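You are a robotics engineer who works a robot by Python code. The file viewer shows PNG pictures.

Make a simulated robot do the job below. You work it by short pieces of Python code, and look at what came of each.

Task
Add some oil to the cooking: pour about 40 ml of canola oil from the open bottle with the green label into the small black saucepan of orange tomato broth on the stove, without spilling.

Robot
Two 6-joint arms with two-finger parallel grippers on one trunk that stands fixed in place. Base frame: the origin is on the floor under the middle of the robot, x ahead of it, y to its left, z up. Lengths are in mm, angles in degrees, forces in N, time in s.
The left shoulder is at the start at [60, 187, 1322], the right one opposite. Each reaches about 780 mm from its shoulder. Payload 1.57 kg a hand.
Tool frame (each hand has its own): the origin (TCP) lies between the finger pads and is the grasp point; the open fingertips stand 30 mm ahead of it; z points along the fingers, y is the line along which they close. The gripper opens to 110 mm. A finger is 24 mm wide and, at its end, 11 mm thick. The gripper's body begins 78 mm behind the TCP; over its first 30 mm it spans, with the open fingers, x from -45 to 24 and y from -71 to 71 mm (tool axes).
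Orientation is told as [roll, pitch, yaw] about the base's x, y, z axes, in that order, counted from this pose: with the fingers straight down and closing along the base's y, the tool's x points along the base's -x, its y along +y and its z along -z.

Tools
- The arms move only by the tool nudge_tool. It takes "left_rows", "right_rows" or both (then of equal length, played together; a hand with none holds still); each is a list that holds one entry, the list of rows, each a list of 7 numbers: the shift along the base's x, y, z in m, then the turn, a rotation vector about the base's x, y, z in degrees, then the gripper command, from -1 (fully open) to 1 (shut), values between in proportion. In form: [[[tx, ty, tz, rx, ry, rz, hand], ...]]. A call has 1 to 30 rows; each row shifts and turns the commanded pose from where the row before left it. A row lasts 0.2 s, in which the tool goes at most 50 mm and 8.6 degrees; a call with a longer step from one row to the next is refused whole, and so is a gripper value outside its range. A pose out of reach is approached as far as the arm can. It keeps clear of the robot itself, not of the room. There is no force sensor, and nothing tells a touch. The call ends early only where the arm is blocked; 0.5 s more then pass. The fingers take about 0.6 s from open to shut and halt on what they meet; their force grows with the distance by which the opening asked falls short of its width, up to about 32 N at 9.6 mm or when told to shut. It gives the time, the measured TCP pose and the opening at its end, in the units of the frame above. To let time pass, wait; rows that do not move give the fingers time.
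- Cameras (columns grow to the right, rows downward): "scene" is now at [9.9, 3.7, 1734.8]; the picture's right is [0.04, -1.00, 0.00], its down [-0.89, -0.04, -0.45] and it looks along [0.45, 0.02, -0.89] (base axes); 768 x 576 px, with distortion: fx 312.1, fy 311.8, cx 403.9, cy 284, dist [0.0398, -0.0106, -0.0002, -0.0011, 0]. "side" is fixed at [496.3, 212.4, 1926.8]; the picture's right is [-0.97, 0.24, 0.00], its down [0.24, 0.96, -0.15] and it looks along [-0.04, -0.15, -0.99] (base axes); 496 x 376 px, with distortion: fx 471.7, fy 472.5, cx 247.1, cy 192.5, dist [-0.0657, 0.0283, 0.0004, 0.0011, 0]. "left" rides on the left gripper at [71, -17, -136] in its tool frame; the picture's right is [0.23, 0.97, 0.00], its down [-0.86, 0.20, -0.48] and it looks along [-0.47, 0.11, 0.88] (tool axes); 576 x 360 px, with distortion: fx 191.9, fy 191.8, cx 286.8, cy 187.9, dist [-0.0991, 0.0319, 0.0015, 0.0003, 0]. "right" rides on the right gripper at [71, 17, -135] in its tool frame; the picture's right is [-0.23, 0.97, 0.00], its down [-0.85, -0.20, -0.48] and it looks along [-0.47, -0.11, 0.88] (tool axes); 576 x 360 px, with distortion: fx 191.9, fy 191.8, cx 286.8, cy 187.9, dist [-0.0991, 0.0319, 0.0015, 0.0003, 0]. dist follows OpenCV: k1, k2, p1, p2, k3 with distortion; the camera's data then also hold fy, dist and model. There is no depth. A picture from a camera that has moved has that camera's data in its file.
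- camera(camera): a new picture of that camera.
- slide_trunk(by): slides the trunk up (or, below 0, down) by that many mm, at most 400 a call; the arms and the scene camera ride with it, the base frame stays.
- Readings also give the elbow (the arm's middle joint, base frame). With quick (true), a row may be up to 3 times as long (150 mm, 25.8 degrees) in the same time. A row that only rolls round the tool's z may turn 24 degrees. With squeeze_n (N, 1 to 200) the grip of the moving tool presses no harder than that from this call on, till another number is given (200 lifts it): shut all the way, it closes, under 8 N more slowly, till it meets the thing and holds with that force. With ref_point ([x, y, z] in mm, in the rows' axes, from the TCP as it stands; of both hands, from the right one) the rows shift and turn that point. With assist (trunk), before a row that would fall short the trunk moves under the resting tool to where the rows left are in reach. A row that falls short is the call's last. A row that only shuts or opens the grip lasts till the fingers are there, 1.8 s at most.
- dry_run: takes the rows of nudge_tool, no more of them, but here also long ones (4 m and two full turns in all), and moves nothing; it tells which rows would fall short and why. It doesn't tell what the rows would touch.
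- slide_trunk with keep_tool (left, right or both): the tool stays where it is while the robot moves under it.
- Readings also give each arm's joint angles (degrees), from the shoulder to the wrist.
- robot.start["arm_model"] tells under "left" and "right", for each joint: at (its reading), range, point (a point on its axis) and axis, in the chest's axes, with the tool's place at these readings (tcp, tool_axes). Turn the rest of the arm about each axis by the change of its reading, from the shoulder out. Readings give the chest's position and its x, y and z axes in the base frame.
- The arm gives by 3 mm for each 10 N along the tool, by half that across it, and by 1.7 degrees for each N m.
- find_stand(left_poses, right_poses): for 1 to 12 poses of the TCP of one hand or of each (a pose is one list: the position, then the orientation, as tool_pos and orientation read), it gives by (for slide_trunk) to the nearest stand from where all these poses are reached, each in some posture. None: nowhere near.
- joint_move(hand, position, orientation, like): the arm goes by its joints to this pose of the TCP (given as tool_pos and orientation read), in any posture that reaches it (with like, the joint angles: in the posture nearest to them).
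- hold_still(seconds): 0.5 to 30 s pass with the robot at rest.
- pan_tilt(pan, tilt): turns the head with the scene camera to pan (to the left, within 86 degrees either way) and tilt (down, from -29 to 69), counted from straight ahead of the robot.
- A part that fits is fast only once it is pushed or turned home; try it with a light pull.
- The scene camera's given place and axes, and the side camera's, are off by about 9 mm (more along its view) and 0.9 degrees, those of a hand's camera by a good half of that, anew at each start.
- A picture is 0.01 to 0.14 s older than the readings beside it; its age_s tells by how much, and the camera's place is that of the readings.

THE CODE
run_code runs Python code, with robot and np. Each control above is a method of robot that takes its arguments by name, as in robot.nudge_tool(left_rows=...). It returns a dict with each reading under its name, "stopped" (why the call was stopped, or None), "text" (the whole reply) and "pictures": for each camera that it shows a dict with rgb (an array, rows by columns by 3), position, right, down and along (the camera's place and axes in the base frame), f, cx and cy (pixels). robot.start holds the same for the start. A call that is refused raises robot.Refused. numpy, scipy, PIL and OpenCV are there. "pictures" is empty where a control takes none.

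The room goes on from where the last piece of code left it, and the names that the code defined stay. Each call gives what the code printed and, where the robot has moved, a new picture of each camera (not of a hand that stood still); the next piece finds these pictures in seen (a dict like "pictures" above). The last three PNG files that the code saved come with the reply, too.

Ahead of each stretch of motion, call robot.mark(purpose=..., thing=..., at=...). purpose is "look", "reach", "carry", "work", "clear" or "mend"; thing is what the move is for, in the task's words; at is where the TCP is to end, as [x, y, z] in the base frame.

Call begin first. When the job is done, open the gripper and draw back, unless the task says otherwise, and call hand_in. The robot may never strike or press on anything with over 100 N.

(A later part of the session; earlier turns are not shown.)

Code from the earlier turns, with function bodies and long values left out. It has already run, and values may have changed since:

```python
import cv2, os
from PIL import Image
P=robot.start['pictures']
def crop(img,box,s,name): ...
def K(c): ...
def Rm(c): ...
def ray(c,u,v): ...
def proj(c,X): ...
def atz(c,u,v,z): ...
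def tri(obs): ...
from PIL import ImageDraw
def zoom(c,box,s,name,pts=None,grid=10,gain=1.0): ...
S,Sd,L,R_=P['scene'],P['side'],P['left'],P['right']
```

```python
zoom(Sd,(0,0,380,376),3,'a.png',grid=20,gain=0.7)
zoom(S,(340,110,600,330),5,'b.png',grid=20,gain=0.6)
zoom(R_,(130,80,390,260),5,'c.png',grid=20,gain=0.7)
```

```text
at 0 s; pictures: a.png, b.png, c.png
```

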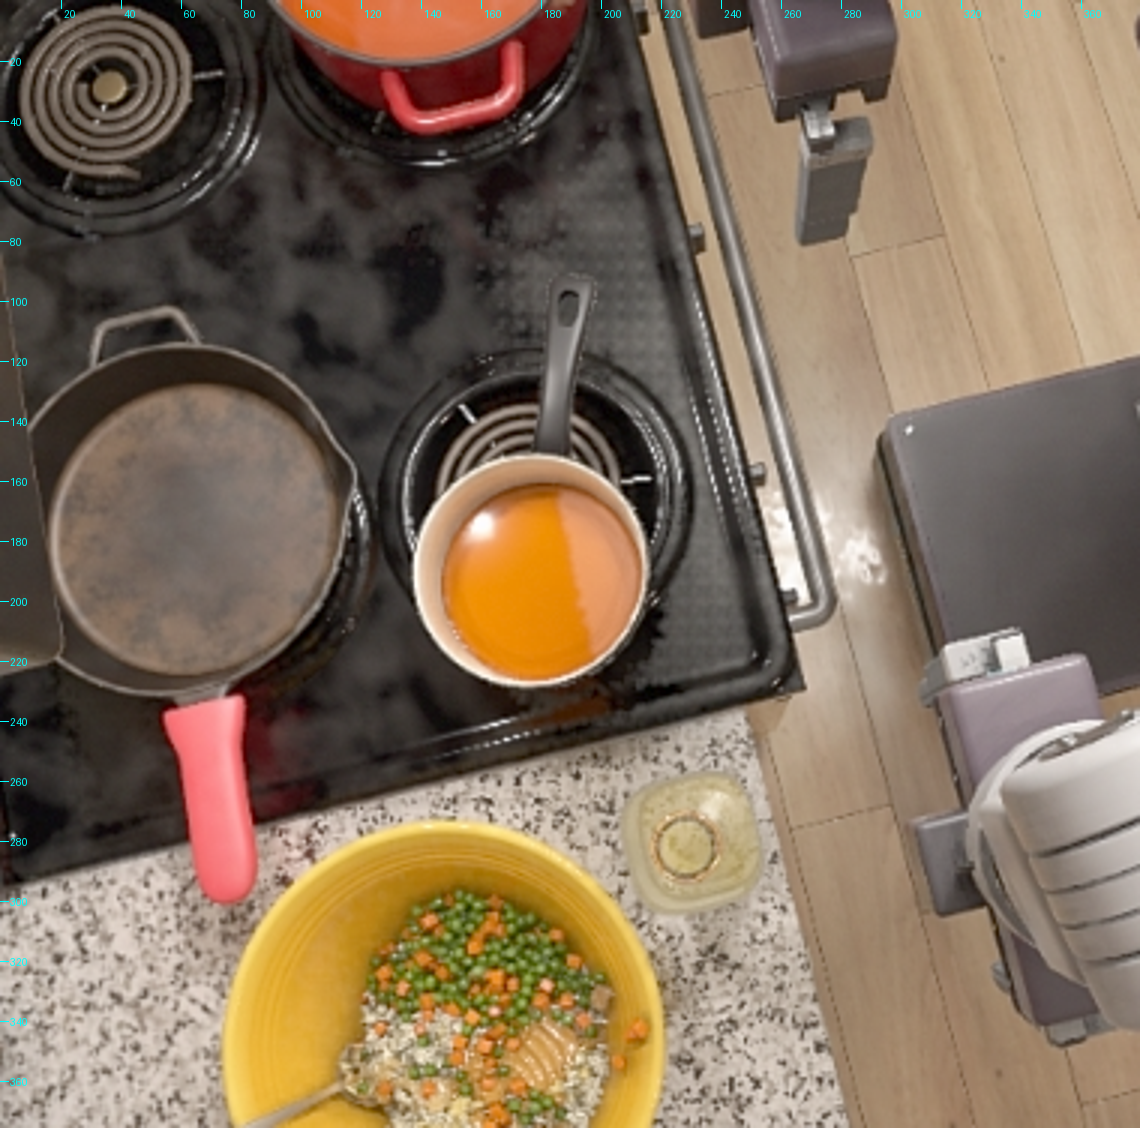

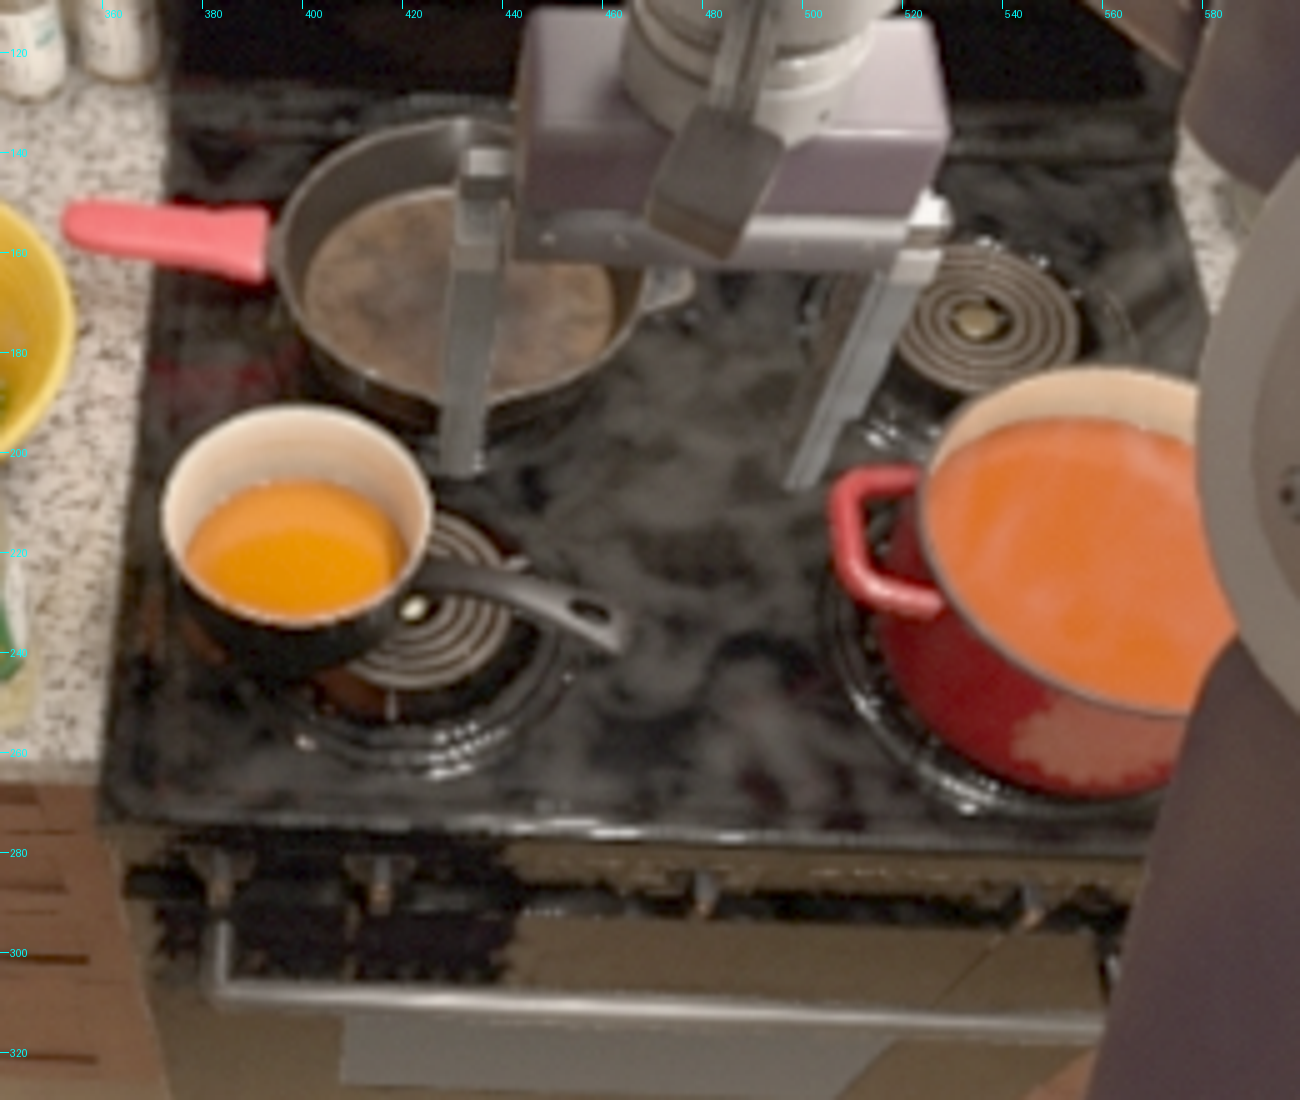

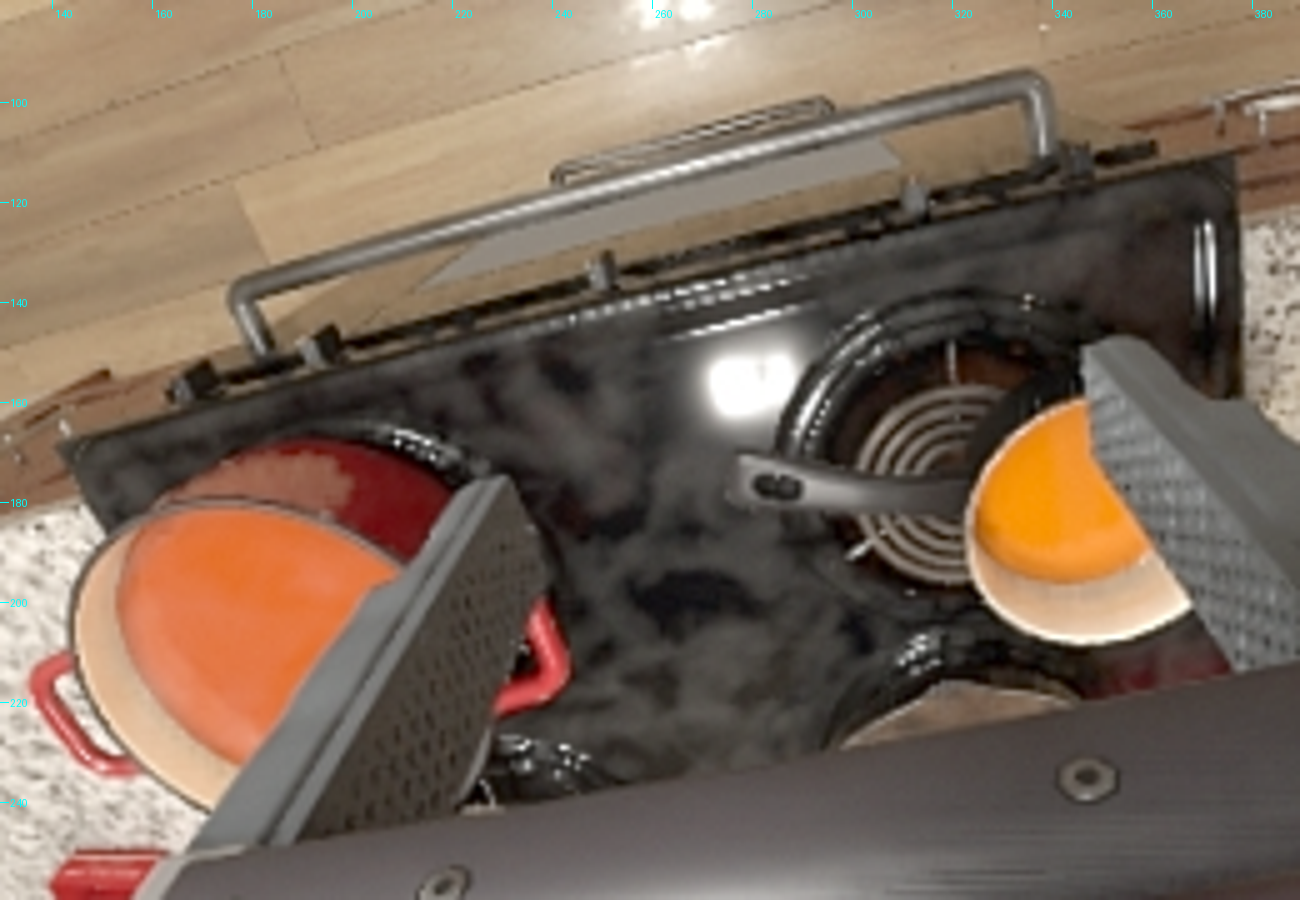

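```python
from scipy.optimize import least_squares
from scipy.spatial.transform import Rotation as Rot
from scipy.ndimage import map_coordinates, gaussian_filter
cams0={'S':S,'D':Sd,'L':L,'R':R_}
def corr(c,p):
    # p: shift (camera axes), rotvec deg (camera axes)
    R=Rm(c); U,_,Vt=np.linalg.svd(R); R=U@Vt
    c2=dict(c); c2['position']=np.array(c['position'])+R.T@p[:3]
    R2=Rot.from_rotvec(np.radians(p[3:])).as_matrix().T@R
    c2['right'],c2['down'],c2['along']=R2; return c2
pts={
'hole':{'S':(457.4,231.5),'D':(189.3,102.3),'R':(284.8,176.7),'L':(130.5,141)},
'stc':{'S':(359.5,274),'D':(267.7,229),'R':(376,110.6)},
'cc':{'S':(359.3,261.5),'D':(247.7,236.2),'L':(247.7,135.5),'R':(378,123.5)},
'h1':{'S':(311,274.5),'R':(415,108.7),'L':(301,139.5)},
'h2':{'S':(250.6,272.7),'R':(476,96),'L':(354,151.5)},
'oh':{'S':(384,307.5),'R':(336,95.5),'L':(238.5,95.5),'D':(274,205)},
'bb':{'S':(534.6,173.3),'D':(36,28.3)},
'sk':{'S':(352,154),'D':(76,300.3)},
'cap':{'S':(247.5,144),'R':(493.3,222.3)},
'b1':{'S':(238.6,218.3),'R':(510.5,140)},
'b3':{'S':(208.8,223),'R':(551,124)},
'b4':{'S':(209,234.5),'R':(552.5,111),'L':(382.5,186)},
'k3':{'S':(480.5,288),'R':(249.7,133.5),'D':(231.5,78.7),'L':(135,90.5)},
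'k2':{'S':(415.5,286),'R':(312.5,119),'D':(252,157.3),'L':(198,103)},
}
known=[('S',(305.3,188.5),[397,188.6,1310.7]),('S',(236,186.5),[397,309.6,1310.7]),('S',(431.5,202),[397.4,-34.3,1294.7]),('S',(499.5,205),[397.4,-155.3,1294.7]),('D',(273,80),[397.4,-29,1294.7])]
circ={
'pan':{'S':[(372.4,212),(399,191),(425.7,212),(399,234),(380,198),(418,197.5),(380,227),(418,227.5)],
       'D':[(137.6,190),(178,151.2),(215,189),(175,228),(149,163),(204,162.5),(149,217.5),(204,216)],
       'R':[(323,184),(348,208.2),(366,201.5),(330,167),(345,159.6),(330,202)],
       'L':[(167.3,168),(190,147.8),(175,154),(205,152),(222.6,181),(207,198.5),(217,192)]},
'ring':{'D':[(216.3,282),(228.5,269.4),(240.2,282),(228,294.2)],
        'R':[(467,174),(481,162.2),(471,166),(469,180)],
        'L':[(252,196),(261,190),(270.5,197)],
        'S':[(323,187),(315,194),(320.5,191.7)]},
'bowl':{'S':[(261.3,181),(314,142.7),(354.3,173),(300,213),(280,207.5),(340,149),(345,193.5),(272,159)],
        'D':[(148,273.3),(74,348),(221,352),(100,292),(200,297)],
        'R':[(466,156),(499,180),(409.5,185.5),(450,231.7),(480,215),(430,167.5)],
        'L':[(286,188.5),(242,214),(329.7,224),(315,197)]},
}
def bundle(pts,circ,known,cams0,sig):
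    ck=list(cams0); pk=list(pts); qk=list(circ)
    x0=[np.zeros(6*len(ck))]
    for k in pk: x0.append(tri([(cams0[c],*uv) for c,uv in pts[k].items()])[0])
    init={'pan':[595,36,1012,75],'ring':[530,230,1165,20],'bowl':[690,330,1020,140]}
    for k in qk: x0.append(np.array(init[k],float))
    x0=np.concatenate(x0)
    def un(x):
        cs={c:corr(cams0[c],x[6*i:6*i+6]) for i,c in enumerate(ck)}; o=6*len(ck)
        X={k:x[o+3*i:o+3*i+3] for i,k in enumerate(pk)}; o+=3*len(pk)
        Q={k:x[o+4*i:o+4*i+4] for i,k in enumerate(qk)}
        return cs,X,Q
    def res(x):
        cs,X,Q=un(x); r=[]
        for i,c in enumerate(ck): r+=list(x[6*i:6*i+6]/sig[c])
        for k in pk:
            for c,uv in pts[k].items(): r+=list((proj(cs[c],X[k])[0]-uv)/0.8)
        for c,uv,Xk in known: r+=list((proj(cs[c],Xk)[0]-uv)/1.5)
        for k in qk:
            q=Q[k]
            for c,l in circ[k].items():
                for uv in l:
                    p=atz(cs[c],*uv,q[2]); v=p[:2]-q[:2]; v=v/np.linalg.norm(v)
                    e=np.linalg.norm(p[:2]-q[:2])-q[3]
                    r.append(e*cs[c]['f']/np.linalg.norm(p-cs[c]['position'])/0.6)
        return np.array(r)
    s=least_squares(res,x0,loss='soft_l1',f_scale=2)
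    cov=np.linalg.inv(s.jac.T@s.jac)
    return un(s.x),{c:s.x[6*i:6*i+6] for i,c in enumerate(ck)},s,np.sqrt(np.diag(cov))
sig={'S':np.array([4,4,8,.55,.55,.55]),'D':np.array([4,4,8,.55,.55,.55]),'L':np.array([2.3,2.3,4,.3,.3,.3]),'R':np.array([2.3,2.3,4,.3,.3,.3])}
(cs,X,Q),CP,s,sd=bundle(pts,circ,known,cams0,sig)
np.set_printoptions(precision=2,suppress=True,linewidth=150)
print(CP);print(X);print(Q);print(np.round(s.fun,1)); print(sd[-12:])
```

```text
{'S': array([ 1.14, -4.72,  0.48, -0.81,  0.43, -0.1 ]), 'D': array([ 2.33, -1.08,  4.74, -0.05, -0.15, -0.58]), 'L': array([ 0.42,  3.06, -4.49, -0.01,  0.05, -0.01]), 'R': array([ 1.71,  1.38, -3.47, -0.15, -0.1 ,  0.06])}
{'hole': array([ 530.85, -130.78, 1017.15]), 'stc': array([435.  , 146.4 , 919.86]), 'cc': array([478.43, 151.52, 917.33]), 'h1': array([480.24, 321.79, 813.11]), 'h2': array([480.15, 523.04, 809.06]), 'oh': array([393.4 ,  79.25, 758.46]), 'bb': array([ 838.71, -416.19,  937.9 ]), 'sk': array([833.81, 200.03, 995.83]), 'cap': array([940.88, 598.36, 923.53]), 'b1': array([598.05, 531.7 , 941.31]), 'b3': array([574.65, 614.72, 941.69]), 'b4': array([538.05, 605.63, 937.68]), 'k3': array([ 430.54, -221.43,  861.4 ]), 'k2': array([428.28, -22.51, 867.49])}
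{'pan': array([ 595.17,   35.58, 1011.69,   76.43]), 'ring': array([ 529.34,  229.08, 1167.24,   18.91]), 'bowl': array([ 713.23,  317.5 , 1015.54,  138.95])}
[ 0.3 -1.2  0.1 -1.5  0.8 -0.2  0.6 -0.3  0.6 -0.1 -0.3 -1.   0.2  1.3 -1.1 -0.   0.2 -0.   0.7  0.6 -0.9 -0.5 -0.3  0.2  0.4 -0.3  0.5 -0.6  0.1
  0.2  0.9  0.3 -0.5 -0.3 -0.6 -0.2 -0.2 -0.8 -0.4 -0.2  0.3 -0.2  0.6 -1.3 -0.3  2.   0.5 -0.2  0.2  0.5  0.6 -0.7  0.  -0.4 -0.3 -0.3  0.3 -0.
 -0.5  0.5  0.2  0.8  1.3  0.8  0.4 -1.8  1.  -0.3  0.2  0.6  0.4 -0.1  0.1  0.2  0.  -0.7 -0.1 -0.8  0.1  0.2  0.1  0.2  0.1  0.4  0.2  0.4 -0.1
 -0.4 -0.1 -0.3  0.  -0.  -0.8  0.9  0.   0.  -0.9  0.6 -1.3 -0.4  0.1 -0.2 -0.1 -1.3 -0.7  0.9 -1.  -0.2  0.1  0.1 -0.2 -0.8  0.1 -1.3 -0.2 -1.7
  0.8  0.1  0.5  0.4  0.2  0.7 -0.4  0.1 -0.1  0.3 -0.2 -0.  -0.3 -0.5 -0.1 -0.5 -0.4 -0.2 -0.9  0.9  0.4  1.6 -1.2 -0.6  0.7  0.8 -1.2  0.7  0.5
  0.7 -0.6 -0.1  0.4 -0.   0.3 -0.2 -0.6  1.1  0.1 -0.3  0.7 -0.3 -0.3 -0.4 -0.8 -0.5  0.7  0.   1.1 -0.4  2.  -2.4 -0.8  0.3 -0.9  0.1 -0.2 -1.4
 -1.   0.8  2.9 -1.1  1.4  0.6 -0.2  0.4  0.1  0.6]
[3.13 1.61 4.96 0.67 2.5  1.76 3.44 0.43 4.48 2.74 5.39 1.34]
at 0 s; pictures: none, as the robot has not moved
```

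```python
BX,BY,BZ=529.3,229.0,916.
def sec(a,n,z,yaw=0,N=72,c=(BX,BY)):
    t=np.linspace(0,2*np.pi,N,endpoint=False)
    r=a/(np.abs(np.cos(t))**n+np.abs(np.sin(t))**n)**(1/n)
    t=t+np.radians(yaw)
    return np.stack([c[0]+r*np.cos(t),c[1]+r*np.sin(t),np.full(N,z)],1)
# side picture outline of the body, at guessed heights
out=[(206.5,277),(208,290),(213,300),(222,304.3),(235,303),(247,298),(253,288),(252,273),(248,260),(238,256.3),(225,258.3),(212,263)]
for z in (1080,1110):
    print(z,np.round([atz(cs['D'],*uv,z)[:2]-[BX,BY] for uv in out],1).tolist())
mod=[(sec(35,4,BZ+8),'red'),(sec(36,4,BZ+42),'lime'),(sec(36,4,BZ+117),'lime'),(sec(36,4,BZ+190),'blue'),(sec(19,2,1167),'red'),(sec(16,2,1186),'magenta')]
zoom(cs['R'],(385,115,510,195),10,'a.png',pts=[(proj(cs['R'],m),c) for m,c in mod])
zoom(cs['S'],(290,170,370,270),12,'b.png',pts=[(proj(cs['S'],m),c) for m,c in mod])
zoom(cs['L'],(235,135,295,215),14,'c.png',pts=[(proj(cs['L'],m),c) for m,c in mod])
```

```text
1080 [[39.6, -14.9], [42.0, 7.7], [37.4, 26.5], [23.7, 37.4], [1.1, 40.5], [-21.4, 37.0], [-35.7, 22.7], [-40.1, -3.0], [-38.6, -26.7], [-22.9, -37.1], [0.4, -39.1], [24.6, -36.4]]
1110 [[36.9, -15.0], [39.3, 6.8], [34.8, 25.0], [21.6, 35.4], [-0.2, 38.4], [-21.9, 35.1], [-35.7, 21.3], [-39.9, -3.5], [-38.5, -26.4], [-23.3, -36.5], [-0.9, -38.3], [22.5, -35.8]]
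at 0 s; pictures: a.png, b.png, c.png
```

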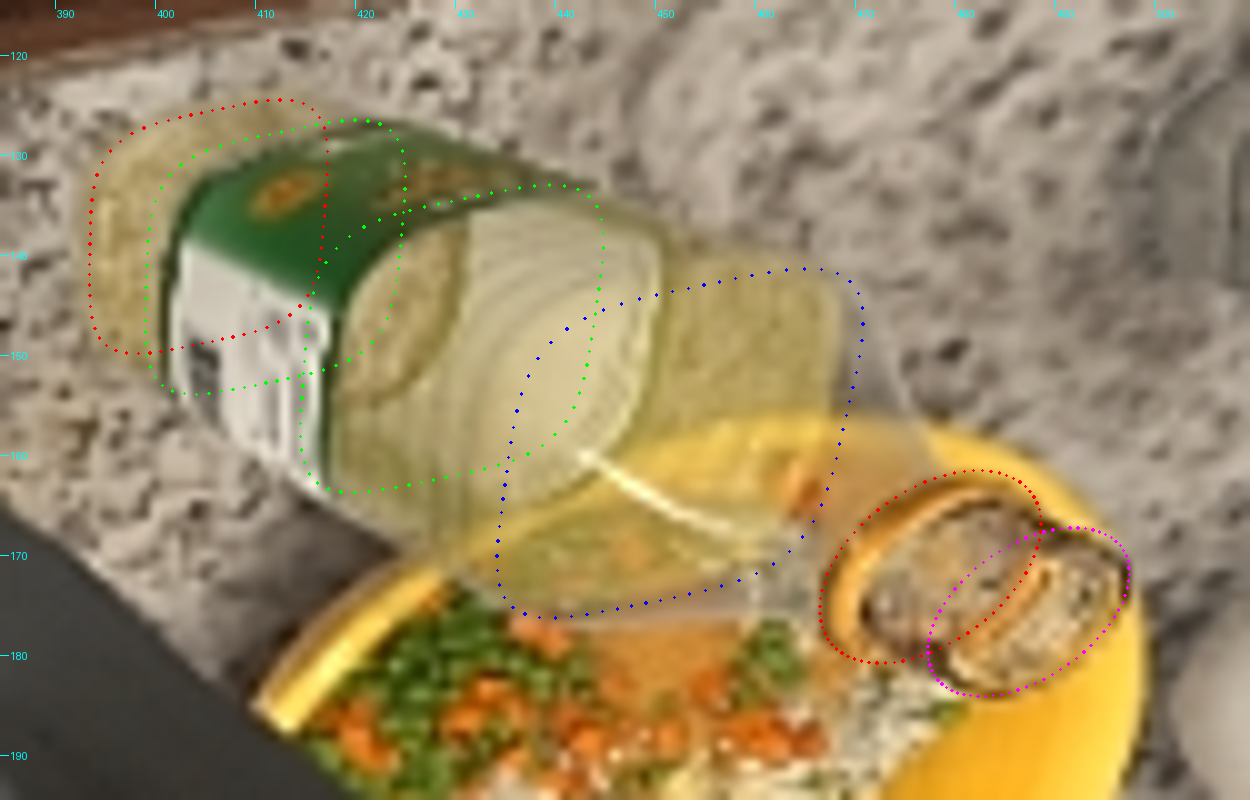

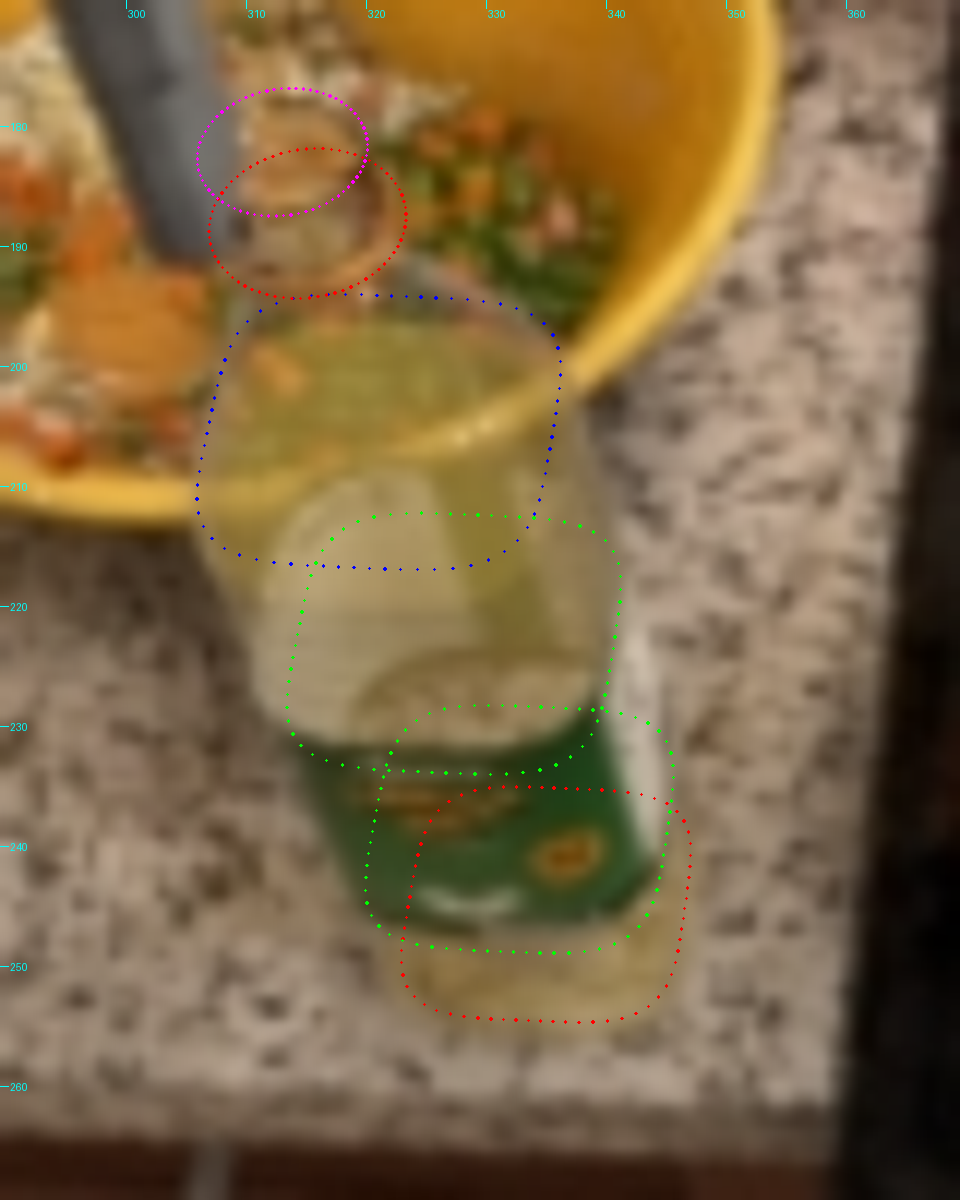

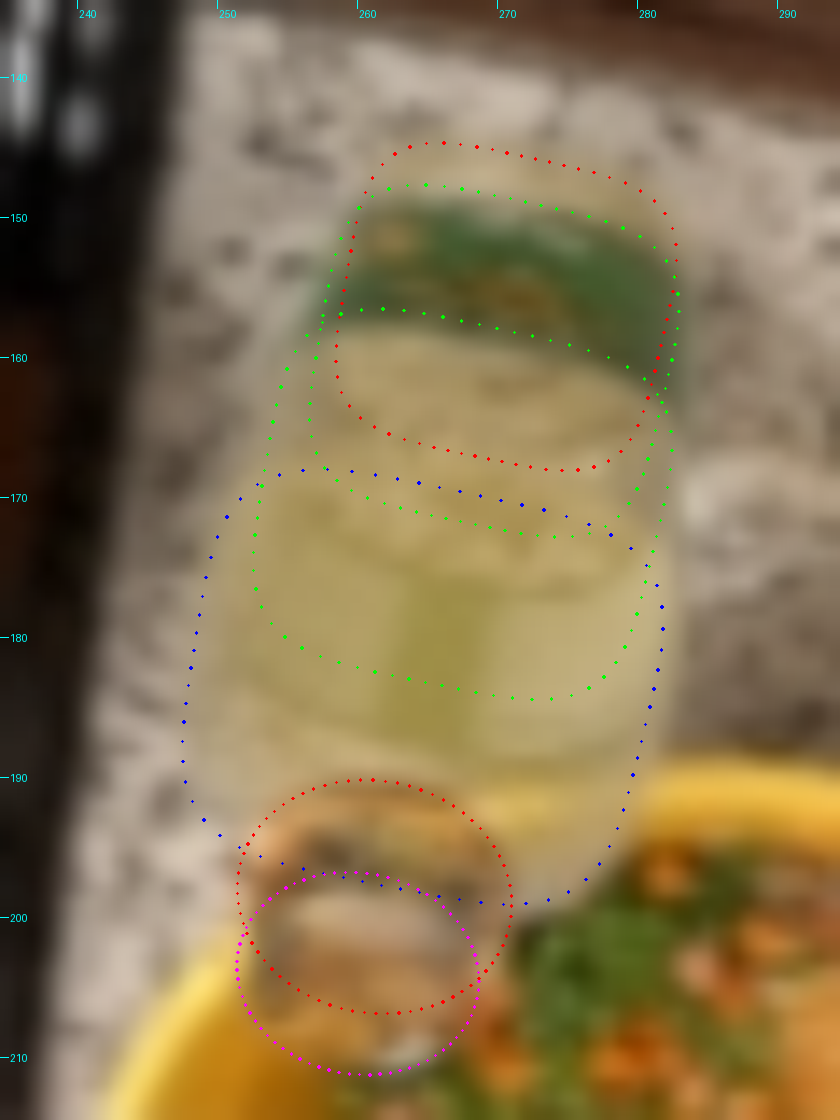

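```python
AM=robot.start['arm_model']
def fk(q,side='left',chest=(0.5,0.5,1320.7),full=False):
    m=AM[side]; Rr=np.eye(3); t=np.zeros(3); ps=[]
    for i in range(7):
        p=np.array(m['point'][i]); ps.append(Rr@p+t+chest)
        a=np.array(m['axis'][i]); n=np.linalg.norm(a)
        if n==0: continue
        Ri=Rot.from_rotvec(a/n*np.radians(q[i]-m['at'][i])).as_matrix()
        t=t+Rr@(p-Ri@p); Rr=Rr@Ri
    T=Rr@np.array(m['tcp'])+t+chest; A=Rr@np.array(m['tool_axes']).T
    return (T,A,ps) if full else (T,A)
R0=np.diag([-1.,1,-1])
def o2R(o): return Rot.from_euler('xyz',o,degrees=True).as_matrix()@R0
def R2o(Rt): return Rot.from_matrix(Rt@R0.T).as_euler('xyz',degrees=True)
idx=[0,1,3,4,5,6]
def ik(p,Rt,q0,dz=0,side='left'):
    def f(x):
        q=np.zeros(7); q[idx]=x; T,A=fk(q,side,(0.5,0.5,1320.7+dz))
        return np.r_[T-p,200*Rot.from_matrix(A@Rt.T).as_rotvec()]
    s=least_squares(f,np.array(q0,float)[idx]); q=np.zeros(7); q[idx]=s.x
    return q,np.linalg.norm(s.fun)
def RX(a): return Rot.from_euler('x',a,degrees=True).as_matrix()
def RY(a): return Rot.from_euler('y',a,degrees=True).as_matrix()
def RZ(a): return Rot.from_euler('z',a,degrees=True).as_matrix()
Rup=np.array([[0,0,1.],[0,-1,0],[1,0,0]]).T  # tool x up, z ahead
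print(Rup,np.linalg.det(Rup))
def Rb(yaw,tilt): return RZ(yaw)@RX(tilt)   # bottle frame
for pitch in (0,10,20):
  for dz in (-150,-200,-250,-300):
    G=RY(pitch)@Rup
    o=[]
    for nm,p,Rt,q0 in [('pre',[430,229,1022+100*np.tan(np.radians(pitch))],G,[10,30,0,110,0,-40,175]),('grasp',[529,229,1022],G,[10,30,0,110,0,-40,175]),('lift',[529,229,1065],G,[10,30,0,110,0,-40,175]),('pour',[512,222,1030],Rb(25,76)@G,[-20,30,0,110,-40,-40,140])]:
        q,e=ik(np.array(p,float),Rt,q0,dz); o.append(nm+str(np.round(q[idx]).astype(int).tolist())+('!' if e>1 else ''))
    print(pitch,dz,*o)
```

```text
[[ 0.  0.  1.]
 [ 0. -1.  0.]
 [ 1.  0.  0.]] 1.0
0 -150 pre[18, 72, 151, -24, -131, 164] grasp[10, 63, 134, -11, -106, 177] lift[10, 53, 139, -11, -101, 178] pour[-16, 61, 132, 42, -100, 113]
0 -200 pre[18, 59, 159, -22, -125, 167] grasp[10, 51, 139, -11, -100, 178] lift[10, 40, 143, -10, -93, 179] pour[-16, 49, 138, 42, -95, 108]
0 -250 pre[18, 42, 164, -20, -115, 171] grasp[10, 39, 143, -10, -92, 180] lift[10, 28, 144, -10, -82, 181] pour[-16, 37, 141, 41, -88, 102]
0 -300 pre[18, 21, 166, -18, -97, 178] grasp[10, 26, 144, -11, -80, 182] lift[10, 16, 143, -11, -69, 184] pour[-16, 25, 141, 42, -80, 95]
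10 -150 pre[18, 55, 160, -19, -113, 169] grasp[10, 53, 138, -10, -90, 178] lift[10, 42, 141, -10, -84, 179] pour[-22, 58, 126, 57, -90, 108]
10 -200 pre[18, 38, 164, -18, -101, 173] grasp[10, 41, 142, -10, -82, 180] lift[10, 30, 143, -11, -73, 181] pour[-22, 47, 131, 57, -87, 102]
10 -250 pre[18, 17, 166, -17, -83, 179] grasp[10, 28, 143, -11, -72, 182] lift[10, 18, 143, -12, -61, 184] pour[-22, 36, 133, 58, -82, 95]
10 -300 pre[18, -2, 163, -20, -62, 187] grasp[10, 16, 143, -12, -59, 184] lift[10, 7, 140, -14, -48, 187] pour[-22, 26, 134, 59, -77, 86]
20 -150 pre[16, 33, 163, -15, -85, 176] grasp[10, 43, 139, -10, -72, 180] lift[10, 33, 141, -10, -63, 181] pour[-26, 57, 118, 71, -84, 99]
20 -200 pre[16, 14, 163, -17, -67, 181] grasp[10, 31, 141, -10, -62, 182] lift[10, 21, 141, -12, -52, 184] pour[-26, 47, 122, 71, -82, 93]
20 -250 pre[16, -3, 160, -21, -48, 189] grasp[10, 20, 140, -12, -50, 184] lift[10, 11, 138, -15, -39, 188] pour[-26, 37, 124, 73, -79, 86]
20 -300 pre[16, -16, 154, -31, -31, 202] grasp[10, 10, 138, -15, -38, 189] lift[10, 3, 133, -21, -27, 195] pour[-26, 28, 124, 75, -77, 77]
at 0 s; pictures: none, as the robot has not moved
```

```python
lim=np.array(AM['left']['range'])
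def allik(p,Rt,dz,side):
    sol=[]
    for q5,q6 in [(0,-40),(0,40),(100,70),(-100,70),(150,80),(-150,80),(70,-40),(-70,-40)]:
        for q7 in (-120,0,120):
            q,e=ik(np.array(p,float),Rt,[0 if side=='left' else -40,50,0,90,q5,q6,q7],dz,side)
            q=(q+180)%360-180
            if e<0.5 and np.all(q>=lim[:,0]-1e-6) and np.all(q<=lim[:,1]+1e-6) and not any(np.abs(q-s).max()<1 for s in sol): sol.append(q)
    return sol
for pitch in (0,10,20):
  for dz in (-100,-160,-220,-280):
    G=RY(pitch)@Rup
    o=[]
    for nm,p,Rt in [('pre',[440,229,1022+90*np.tan(np.radians(pitch))],G),('grasp',[529,229,1022],G),('lift',[529,229,1065],G),('pour',[512,222,1030],Rb(25,76)@G)]:
        ss=allik(p,Rt,dz,'right'); o.append(nm+str([np.round(q[idx]).astype(int).tolist() for q in ss]))
    if ss: o.append('elbow '+str(np.round(fk(ss[0],'right',(0.5,0.5,1320.7+dz),True)[2][3])))
    print(pitch,dz,*o)
```

```text
0 -100 pre[[-72, 82, 69, -106, 81, -28]] grasp[[-61, 89, 51, -113, 72, -37]] lift[[-61, 80, 60, -113, 72, -36]] pour[[-53, 75, 89, -151, 76, 69]] elbow [ 231.   39. 1263.]
0 -160 pre[[-72, 71, 78, -106, 81, -29]] grasp[[-61, 77, 62, -113, 72, -37]] lift[[-61, 70, 68, -112, 71, -39]] pour[[-53, 64, 97, -151, 73, 67]] elbow [ 223.   29. 1257.]
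0 -220 pre[[-72, 61, 84, -105, 80, -34]] grasp[[-61, 67, 69, -111, 71, -40]] lift[[-61, 61, 71, -110, 69, -44]] pour[[-53, 54, 102, -150, 68, 64]] elbow [ 210.   11. 1244.]
0 -280 pre[[-72, 53, 86, -104, 78, -40]] grasp[[-61, 59, 72, -109, 69, -46]] lift[[-61, 54, 72, -107, 67, -51]] pour[[-53, 44, 104, -148, 62, 59]] elbow [ 193.  -11. 1224.]
10 -100 pre[[-71, 72, 77, -101, 72, -31]] grasp[[-61, 81, 59, -106, 64, -39]] lift[[-61, 73, 65, -105, 63, -41]] pour[]
10 -160 pre[[-71, 62, 83, -100, 71, -35]] grasp[[-61, 70, 67, -105, 63, -42]] lift[[-61, 64, 70, -103, 62, -46]] pour[]
10 -220 pre[[-71, 53, 86, -97, 70, -42]] grasp[[-61, 62, 71, -102, 62, -47]] lift[[-61, 56, 71, -100, 61, -53]] pour[]
10 -280 pre[[-71, 45, 85, -94, 69, -50]] grasp[[-61, 54, 71, -99, 61, -55]] lift[[-61, 50, 69, -95, 60, -62]] pour[]
20 -100 pre[[-70, 63, 81, -94, 62, -38]] grasp[[-60, 75, 62, -97, 55, -46]] lift[[-60, 68, 66, 84, -55, 130], [-60, 68, 66, -96, 55, -50]] pour[]
20 -160 pre[[-70, 54, 84, -91, 62, -45]] grasp[[-60, 65, 67, 85, -55, 129], [-60, 65, 67, -95, 55, -51]] lift[[-60, 60, 69, 88, -54, 123], [-60, 60, 69, -92, 54, -57]] pour[]
20 -220 pre[[-70, 46, 84, -86, 62, -54]] grasp[[-60, 57, 69, 90, -54, 121], [-60, 58, 69, -90, 54, -59]] lift[[-60, 53, 68, 94, -55, 114], [-60, 53, 68, -86, 55, -66]] pour[]
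20 -280 pre[[-70, 40, 80, -82, 63, -65]] grasp[[-60, 51, 67, 96, -55, 111], [-60, 51, 67, -84, 55, -69]] lift[[-60, 48, 63, -80, 56, -78]] pour[[-41, 39, 109, -5, -53, -101]] elbow [ 214.  -54. 1243.]
at 0 s; pictures: none, as the robot has not moved
```

```python
for uv in [(382,10),(437,187)]: print('chest edge',atz(cs['D'],*uv,1215))
for uv in [(300,340),(520,346),(240,525),(563,538),(258,447)]: print('chest',atz(cs['S'],*uv,1215))
DZ=-110
ch=(0.5,0.5,1320.7+DZ)
qs=np.array(robot.start['right_joint angles'])
qp,e=ik(np.array([435,226,1030.]),Rup,[-70,80,0,70,-106,80,-28],DZ,'right'); print(qp,e)
for s_ in np.linspace(0,1,11):
    q=qs+(qp-qs)*s_; T,A,ps=fk(q,'right',ch,True)
    print(round(s_,1),'tcp',T.round(),'z',A[:,2].round(2),'x',A[:,0].round(2),'cam',(T+A@[71,17,-135]).round(),'elb',ps[3].round(),'wr',ps[5].round())
print(robot.find_stand(right_poses=[[435,226,1030]+list(R2o(Rup)),[529,229,1022]+list(R2o(Rup)),[514,217,1027]+list(R2o(Rb(24,77)@Rup))])['text'])
```

```text
chest edge [ 183.68 -136.84 1215.  ]
chest edge [ 183.79  164.75 1215.  ]
chest [ 152.11  180.54 1215.  ]
chest [ 158.42 -191.51 1215.  ]
chest [ -98.1   210.28 1215.  ]
chest [ -94.78 -215.36 1215.  ]
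chest [  -7.93  210.2  1215.  ]
[ -72.21   78.37    0.     73.62 -105.78   81.71  -26.9 ] 2.5529400720945894e-13
0.0 tcp [ 394.  -95. 1214.] z [ 0.  0. -1.] x [-1.  0. -0.] cam [ 323.  -78. 1349.] elb [ 151. -162. 1483.] wr [ 394.  -95. 1457.]
0.1 tcp [ 404. -101. 1185.] z [-0.02 -0.2  -0.98] x [-0.97 -0.21  0.06] cam [ 334.  -73. 1318.] elb [ 176. -142. 1470.] wr [ 409.  -53. 1423.]
0.2 tcp [ 419. -102. 1162.] z [ 0.02 -0.39 -0.92] x [-0.9  -0.41  0.16] cam [ 345.  -65. 1292.] elb [ 197. -118. 1454.] wr [ 415.   -8. 1386.]
0.3 tcp [ 437.  -96. 1145.] z [ 0.1  -0.55 -0.83] x [-0.77 -0.57  0.28] cam [ 358.  -52. 1269.] elb [ 212.  -90. 1435.] wr [ 412.   37. 1347.]
0.4 tcp [ 457.  -79. 1131.] z [ 0.23 -0.66 -0.72] x [-0.61 -0.67  0.42] cam [ 370.  -32. 1248.] elb [ 221.  -61. 1413.] wr [ 401.   81. 1305.]
0.5 tcp [ 476.  -52. 1119.] z [ 0.39 -0.71 -0.58] x [-0.43 -0.7   0.57] cam [ 379.   -5. 1228.] elb [ 223.  -30. 1388.] wr [ 381.  122. 1261.]
0.6 tcp [ 491.  -12. 1107.] z [ 0.56 -0.7  -0.44] x [-0.25 -0.66  0.71] cam [ 383.   31. 1209.] elb [ 219.   -0. 1361.] wr [ 354.  158. 1215.]
0.7 tcp [ 497.   39. 1094.] z [ 0.73 -0.61 -0.31] x [-0.1  -0.55  0.83] cam [ 380.   73. 1187.] elb [ 208.   27. 1331.] wr [ 320.  187. 1169.]
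0.8 tcp [ 492.   98. 1078.] z [ 0.87 -0.46 -0.18] x [-0.   -0.38  0.92] cam [ 366.  119. 1163.] elb [ 192.   51. 1301.] wr [ 280.  209. 1122.]
0.9 tcp [ 472.  162. 1057.] z [ 0.97 -0.25 -0.08] x [ 0.03 -0.19  0.98] cam [ 339.  166. 1134.] elb [ 171.   71. 1269.] wr [ 237.  222. 1076.]
1.0 tcp [ 435.  226. 1030.] z [1. 0. 0.] x [0. 0. 1.] cam [ 300.  209. 1101.] elb [ 147.   86. 1236.] wr [ 192.  226. 1030.]
solution.py:74: UserWarning: Gimbal lock detected. Setting third angle to zero since it is not possible to uniquely determine all angles.
by: -300.0
at 0 s; pictures: scene, side
```

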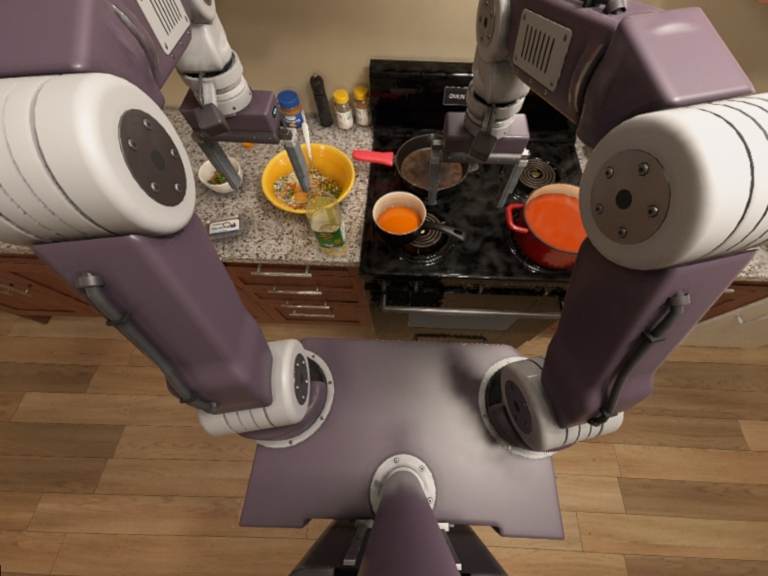

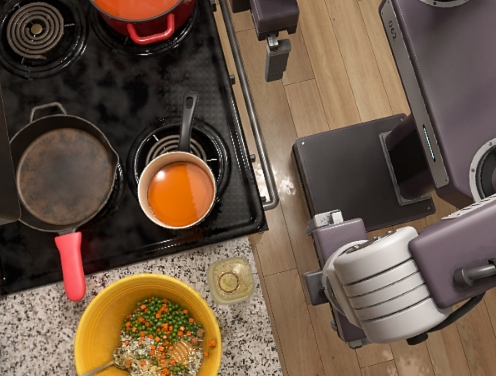

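```python
Rdn=np.array([[0,0,-1.],[0,1,0],[1,0,0]]).T
for pitch in (0,8):
  for dz in (-380,-410,-440,-470):
    G=RY(pitch)@Rdn
    o=[]
    for nm,p,Rt in [('grasp',[529,229,1022],G),('lift',[525,229,1052],Rb(3,5)@G),('mid',[518,222,1045],Rb(20,40)@G),('pour',[514,217,1027],Rb(24,77)@G)]:
        q,e=ik(np.array(p,float),Rt,[10,0,0,130,0,-40,0],dz); o.append(nm+str(np.round(q[idx]).astype(int).tolist())+('!' if e>1 else ''))
    print(pitch,dz,*o,fk(q,'left',(0.5,0.5,1320.7+dz),True)[2][3].round())
for pitch in (0,15,30):
  print('pitch',pitch)
  for z in (1022,1060,1100,1140):
    o=[]
    for x in (430,460,490,529):
        q,e=ik(np.array([x,229,z],float),RY(pitch)@Rdn,[10,0,0,130,0,-40,0],-440); o.append(str(np.round(q[idx]).astype(int).tolist()))
    print(z,*o)
```

```text
0 -380 grasp[10, 8, 141, -12, -59, 6] lift[7, 1, 139, -6, -51, -1] mid[-12, 4, 138, 38, -59, -62] pour[-17, 9, 138, 46, -65, -100] [ 133.  165. 1218.]
0 -410 grasp[10, 2, 138, -13, -51, 8] lift[7, -3, 136, -6, -43, 0] mid[-12, 0, 135, 42, -53, -68] pour[-17, 4, 135, 49, -60, -107] [ 109.  172. 1194.]
0 -440 grasp[10, -2, 135, -15, -44, 11] lift[7, -7, 132, -8, -35, 1] mid[-12, -4, 131, 46, -47, -75] pour[-17, 0, 131, 53, -55, -114] [  89.  178. 1167.]
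0 -470 grasp[10, -6, 131, -18, -36, 15] lift[7, -9, 127, -9, -28, 3] mid[-12, -7, 126, 52, -42, -83] pour[-17, -4, 127, 57, -51, -121] [  74.  183. 1138.]
8 -380 grasp[10, 2, 137, -15, -42, 10] lift[7, -3, 135, -5, -34, -1] mid[-16, 3, 132, 55, -53, -76] pour[-22, 11, 132, 60, -67, -109] [ 142.  155. 1215.]
8 -410 grasp[10, -2, 134, -18, -35, 14] lift[7, -7, 131, -7, -26, 0] mid[-16, -1, 128, 60, -49, -84] pour[-22, 7, 129, 63, -64, -116] [ 122.  162. 1191.]
8 -440 grasp[10, -5, 130, -22, -28, 19] lift[7, -9, 126, -9, -19, 3] mid[-16, -4, 124, 66, -45, -93] pour[-22, 3, 125, 67, -61, -123] [ 105.  169. 1165.]
8 -470 grasp[10, -8, 125, -30, -21, 26] lift[7, -11, 120, -14, -12, 9] mid[-16, -6, 119, 73, -43, -103] pour[-22, 0, 121, 71, -58, -131] [  92.  174. 1137.]
pitch 0
1022 [18, -23, 153, -27, -43, 20] [15, -16, 148, -22, -44, 16] [13, -10, 142, -18, -44, 13] [10, -2, 135, -15, -44, 11]
1060 [18, -28, 146, -35, -33, 30] [15, -21, 142, -27, -34, 23] [13, -14, 137, -23, -34, 19] [10, -6, 129, -19, -34, 16]
1100 [18, -30, 138, -47, -25, 44] [15, -24, 134, -37, -25, 35] [13, -17, 129, -31, -25, 28] [10, -9, 123, -25, -25, 23]
1140 [18, -31, 129, -66, -20, 65] [15, -25, 126, -55, -18, 53] [13, -19, 121, -45, -18, 44] [10, -11, 115, -37, -17, 36]
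pitch 15
1022 [17, -28, 140, -68, -18, 63] [14, -21, 136, -56, -16, 51] [12, -15, 131, -47, -16, 43] [10, -7, 124, -40, -15, 37]
1060 [17, -29, 132, -99, -17, 95] [14, -23, 128, -90, -14, 87] [12, -17, 124, -82, -12, 79] [10, -9, 117, -75, -10, 72]
1100 [17, -29, 123, 55, 20, -58] [14, -23, 119, 56, 16, -59] [12, -17, 115, 57, 14, -60] [10, -10, 108, 57, 12, -59]
1140 [17, -28, 113, 40, 26, -42] [14, -22, 110, 38, 22, -39] [12, -17, 106, 36, 20, -37] [10, -9, 99, 33, 18, -34]
pitch 30
1022 [15, -24, 125, 32, 24, -37] [12, -18, 120, 31, 21, -35] [11, -12, 115, 29, 20, -32] [9, -5, 108, 25, 19, -29]
1060 [15, -24, 116, 25, 32, -29] [12, -18, 112, 22, 29, -26] [11, -12, 107, 20, 28, -24] [9, -5, 99, 18, 27, -21]
1100 [15, -23, 106, 20, 40, -23] [12, -17, 102, 18, 37, -20] [11, -11, 97, 16, 36, -18] [9, -4, 89, 14, 36, -16]
1140 [15, -20, 94, 17, 48, -19] [12, -15, 90, 15, 46, -17] [11, -9, 85, 13, 45, -15] [9, -1, 77, 11, 45, -13]
at 0 s; pictures: none, as the robot has not moved
```

```python
pp=np.array([atz(cs['D'],*uv,1105)[:2] for uv in out])
def f(x):
    v=(pp-x[:2])@RZ(x[2])[:2,:2]
    return (np.abs(v[:,0])**x[4]+np.abs(v[:,1])**x[4])**(1/x[4])-x[3]
s=least_squares(f,[BX,BY,0,38,3.5]); print('outline',s.x,s.fun)
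def show(r):
    for k in ('stopped','time_s','left_tool_pos','left_orientation','left_gripper_width','left_joint angles','right_tool_pos','chest position'):
        if k in r: print(k,r[k],end='; ')
    print()
robot.mark(purpose='reach',thing='bottle of canola oil',at=[397,249,1030])
r=robot.slide_trunk(by=-310); show(r)
r=robot.pan_tilt(pan=5,tilt=50); show(r)
```

```text
outline [528.8  228.52  -4.09  38.91   3.13] [ 0.14  0.87  0.09  0.37  0.28 -1.45 -0.72  0.27  1.97  0.33 -1.   -1.14]
stopped None; time_s 4.5; left_tool_pos [396.4, 248.4, 1033.2]; left_orientation [0.0, 0.1, 0.1]; left_gripper_width 109.9; left_joint angles [10.3, 11.4, 0.0, 88.2, 0.0, 80.5, -10.4]; right_tool_pos [394.9, -95.0, 1013.6]; chest position [0.2, -0.4, 1012.2]; 
stopped None; time_s 5.6; left_tool_pos [396.4, 248.8, 1032.7]; left_orientation [0.0, 0.1, 0.1]; left_gripper_width 109.9; left_joint angles [10.4, 11.4, 0.0, 88.3, 0.0, 80.4, -10.4]; right_tool_pos [394.9, -95.0, 1013.3]; chest position [0.2, -0.4, 1012.2];
at 6 s; pictures: scene, right, left, side
```

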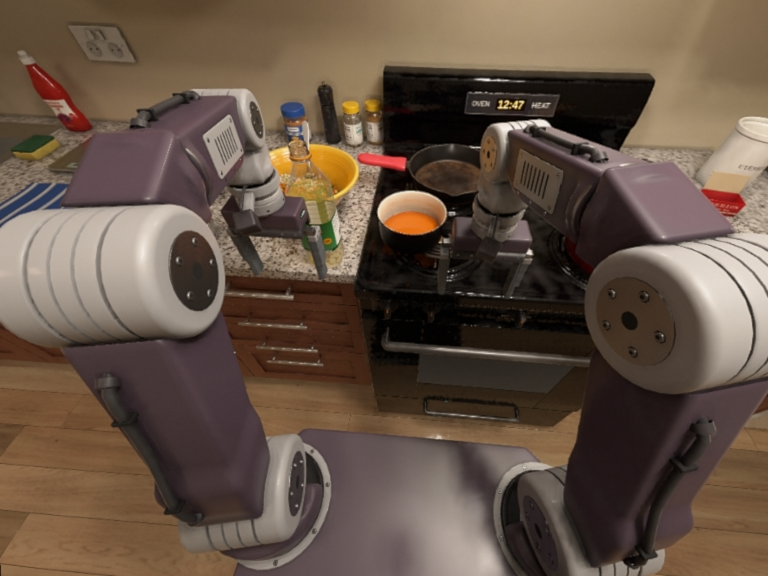

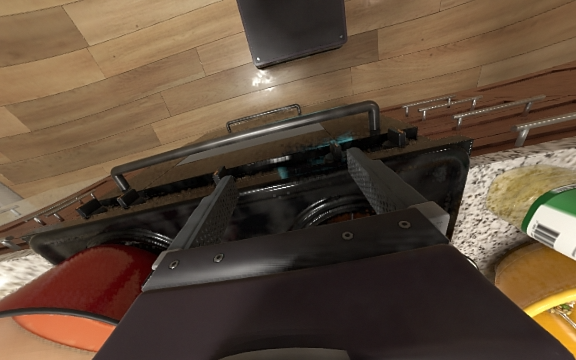

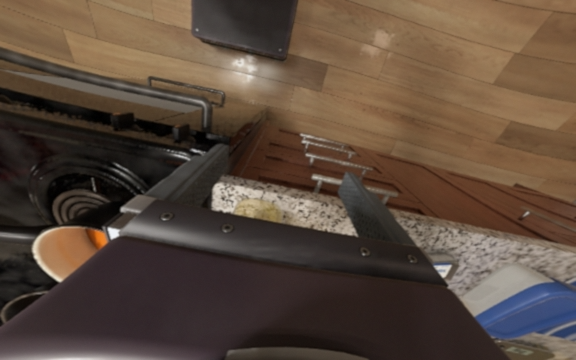

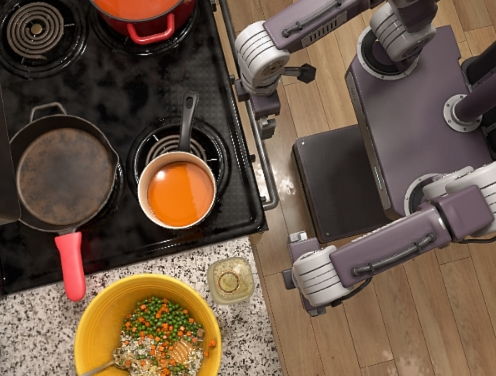

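```python
P1=dict(seen)
S1=corr(P1['scene'],CP['S'])
print(S1['position'],S1['along'])
def circle(c,r,z,N=90): 
    t=np.linspace(0,2*np.pi,N,endpoint=False); return np.stack([c[0]+r*np.cos(t),c[1]+r*np.sin(t),np.full(N,z)],1)
PC=Q['pan'][:2]
mod=[(sec(37,3.2,BZ+8,-3),'red'),(sec(36,3.2,BZ+50,-3),'lime'),(sec(36,3.2,BZ+128,-3),'lime'),(sec(37.5,3.2,BZ+182,-3),'blue'),(sec(19,2,1167),'red'),(sec(16,2,1186),'magenta')]
zoom(S1,(270,130,360,275),8,'a.png',pts=[(proj(S1,m),c) for m,c in mod])
zoom(S1,(270,130,360,275),8,'b.png')
zoom(S1,(370,180,460,260),12,'c.png',pts=[(proj(S1,circle(PC,76.4,1011.7)),'lime'),(proj(S1,circle(PC,68,960)),'blue')])
```

```text
[  30.31    7.22 1445.47] [ 0.63  0.05 -0.77]
at 6 s; pictures: a.png, b.png, c.png
```

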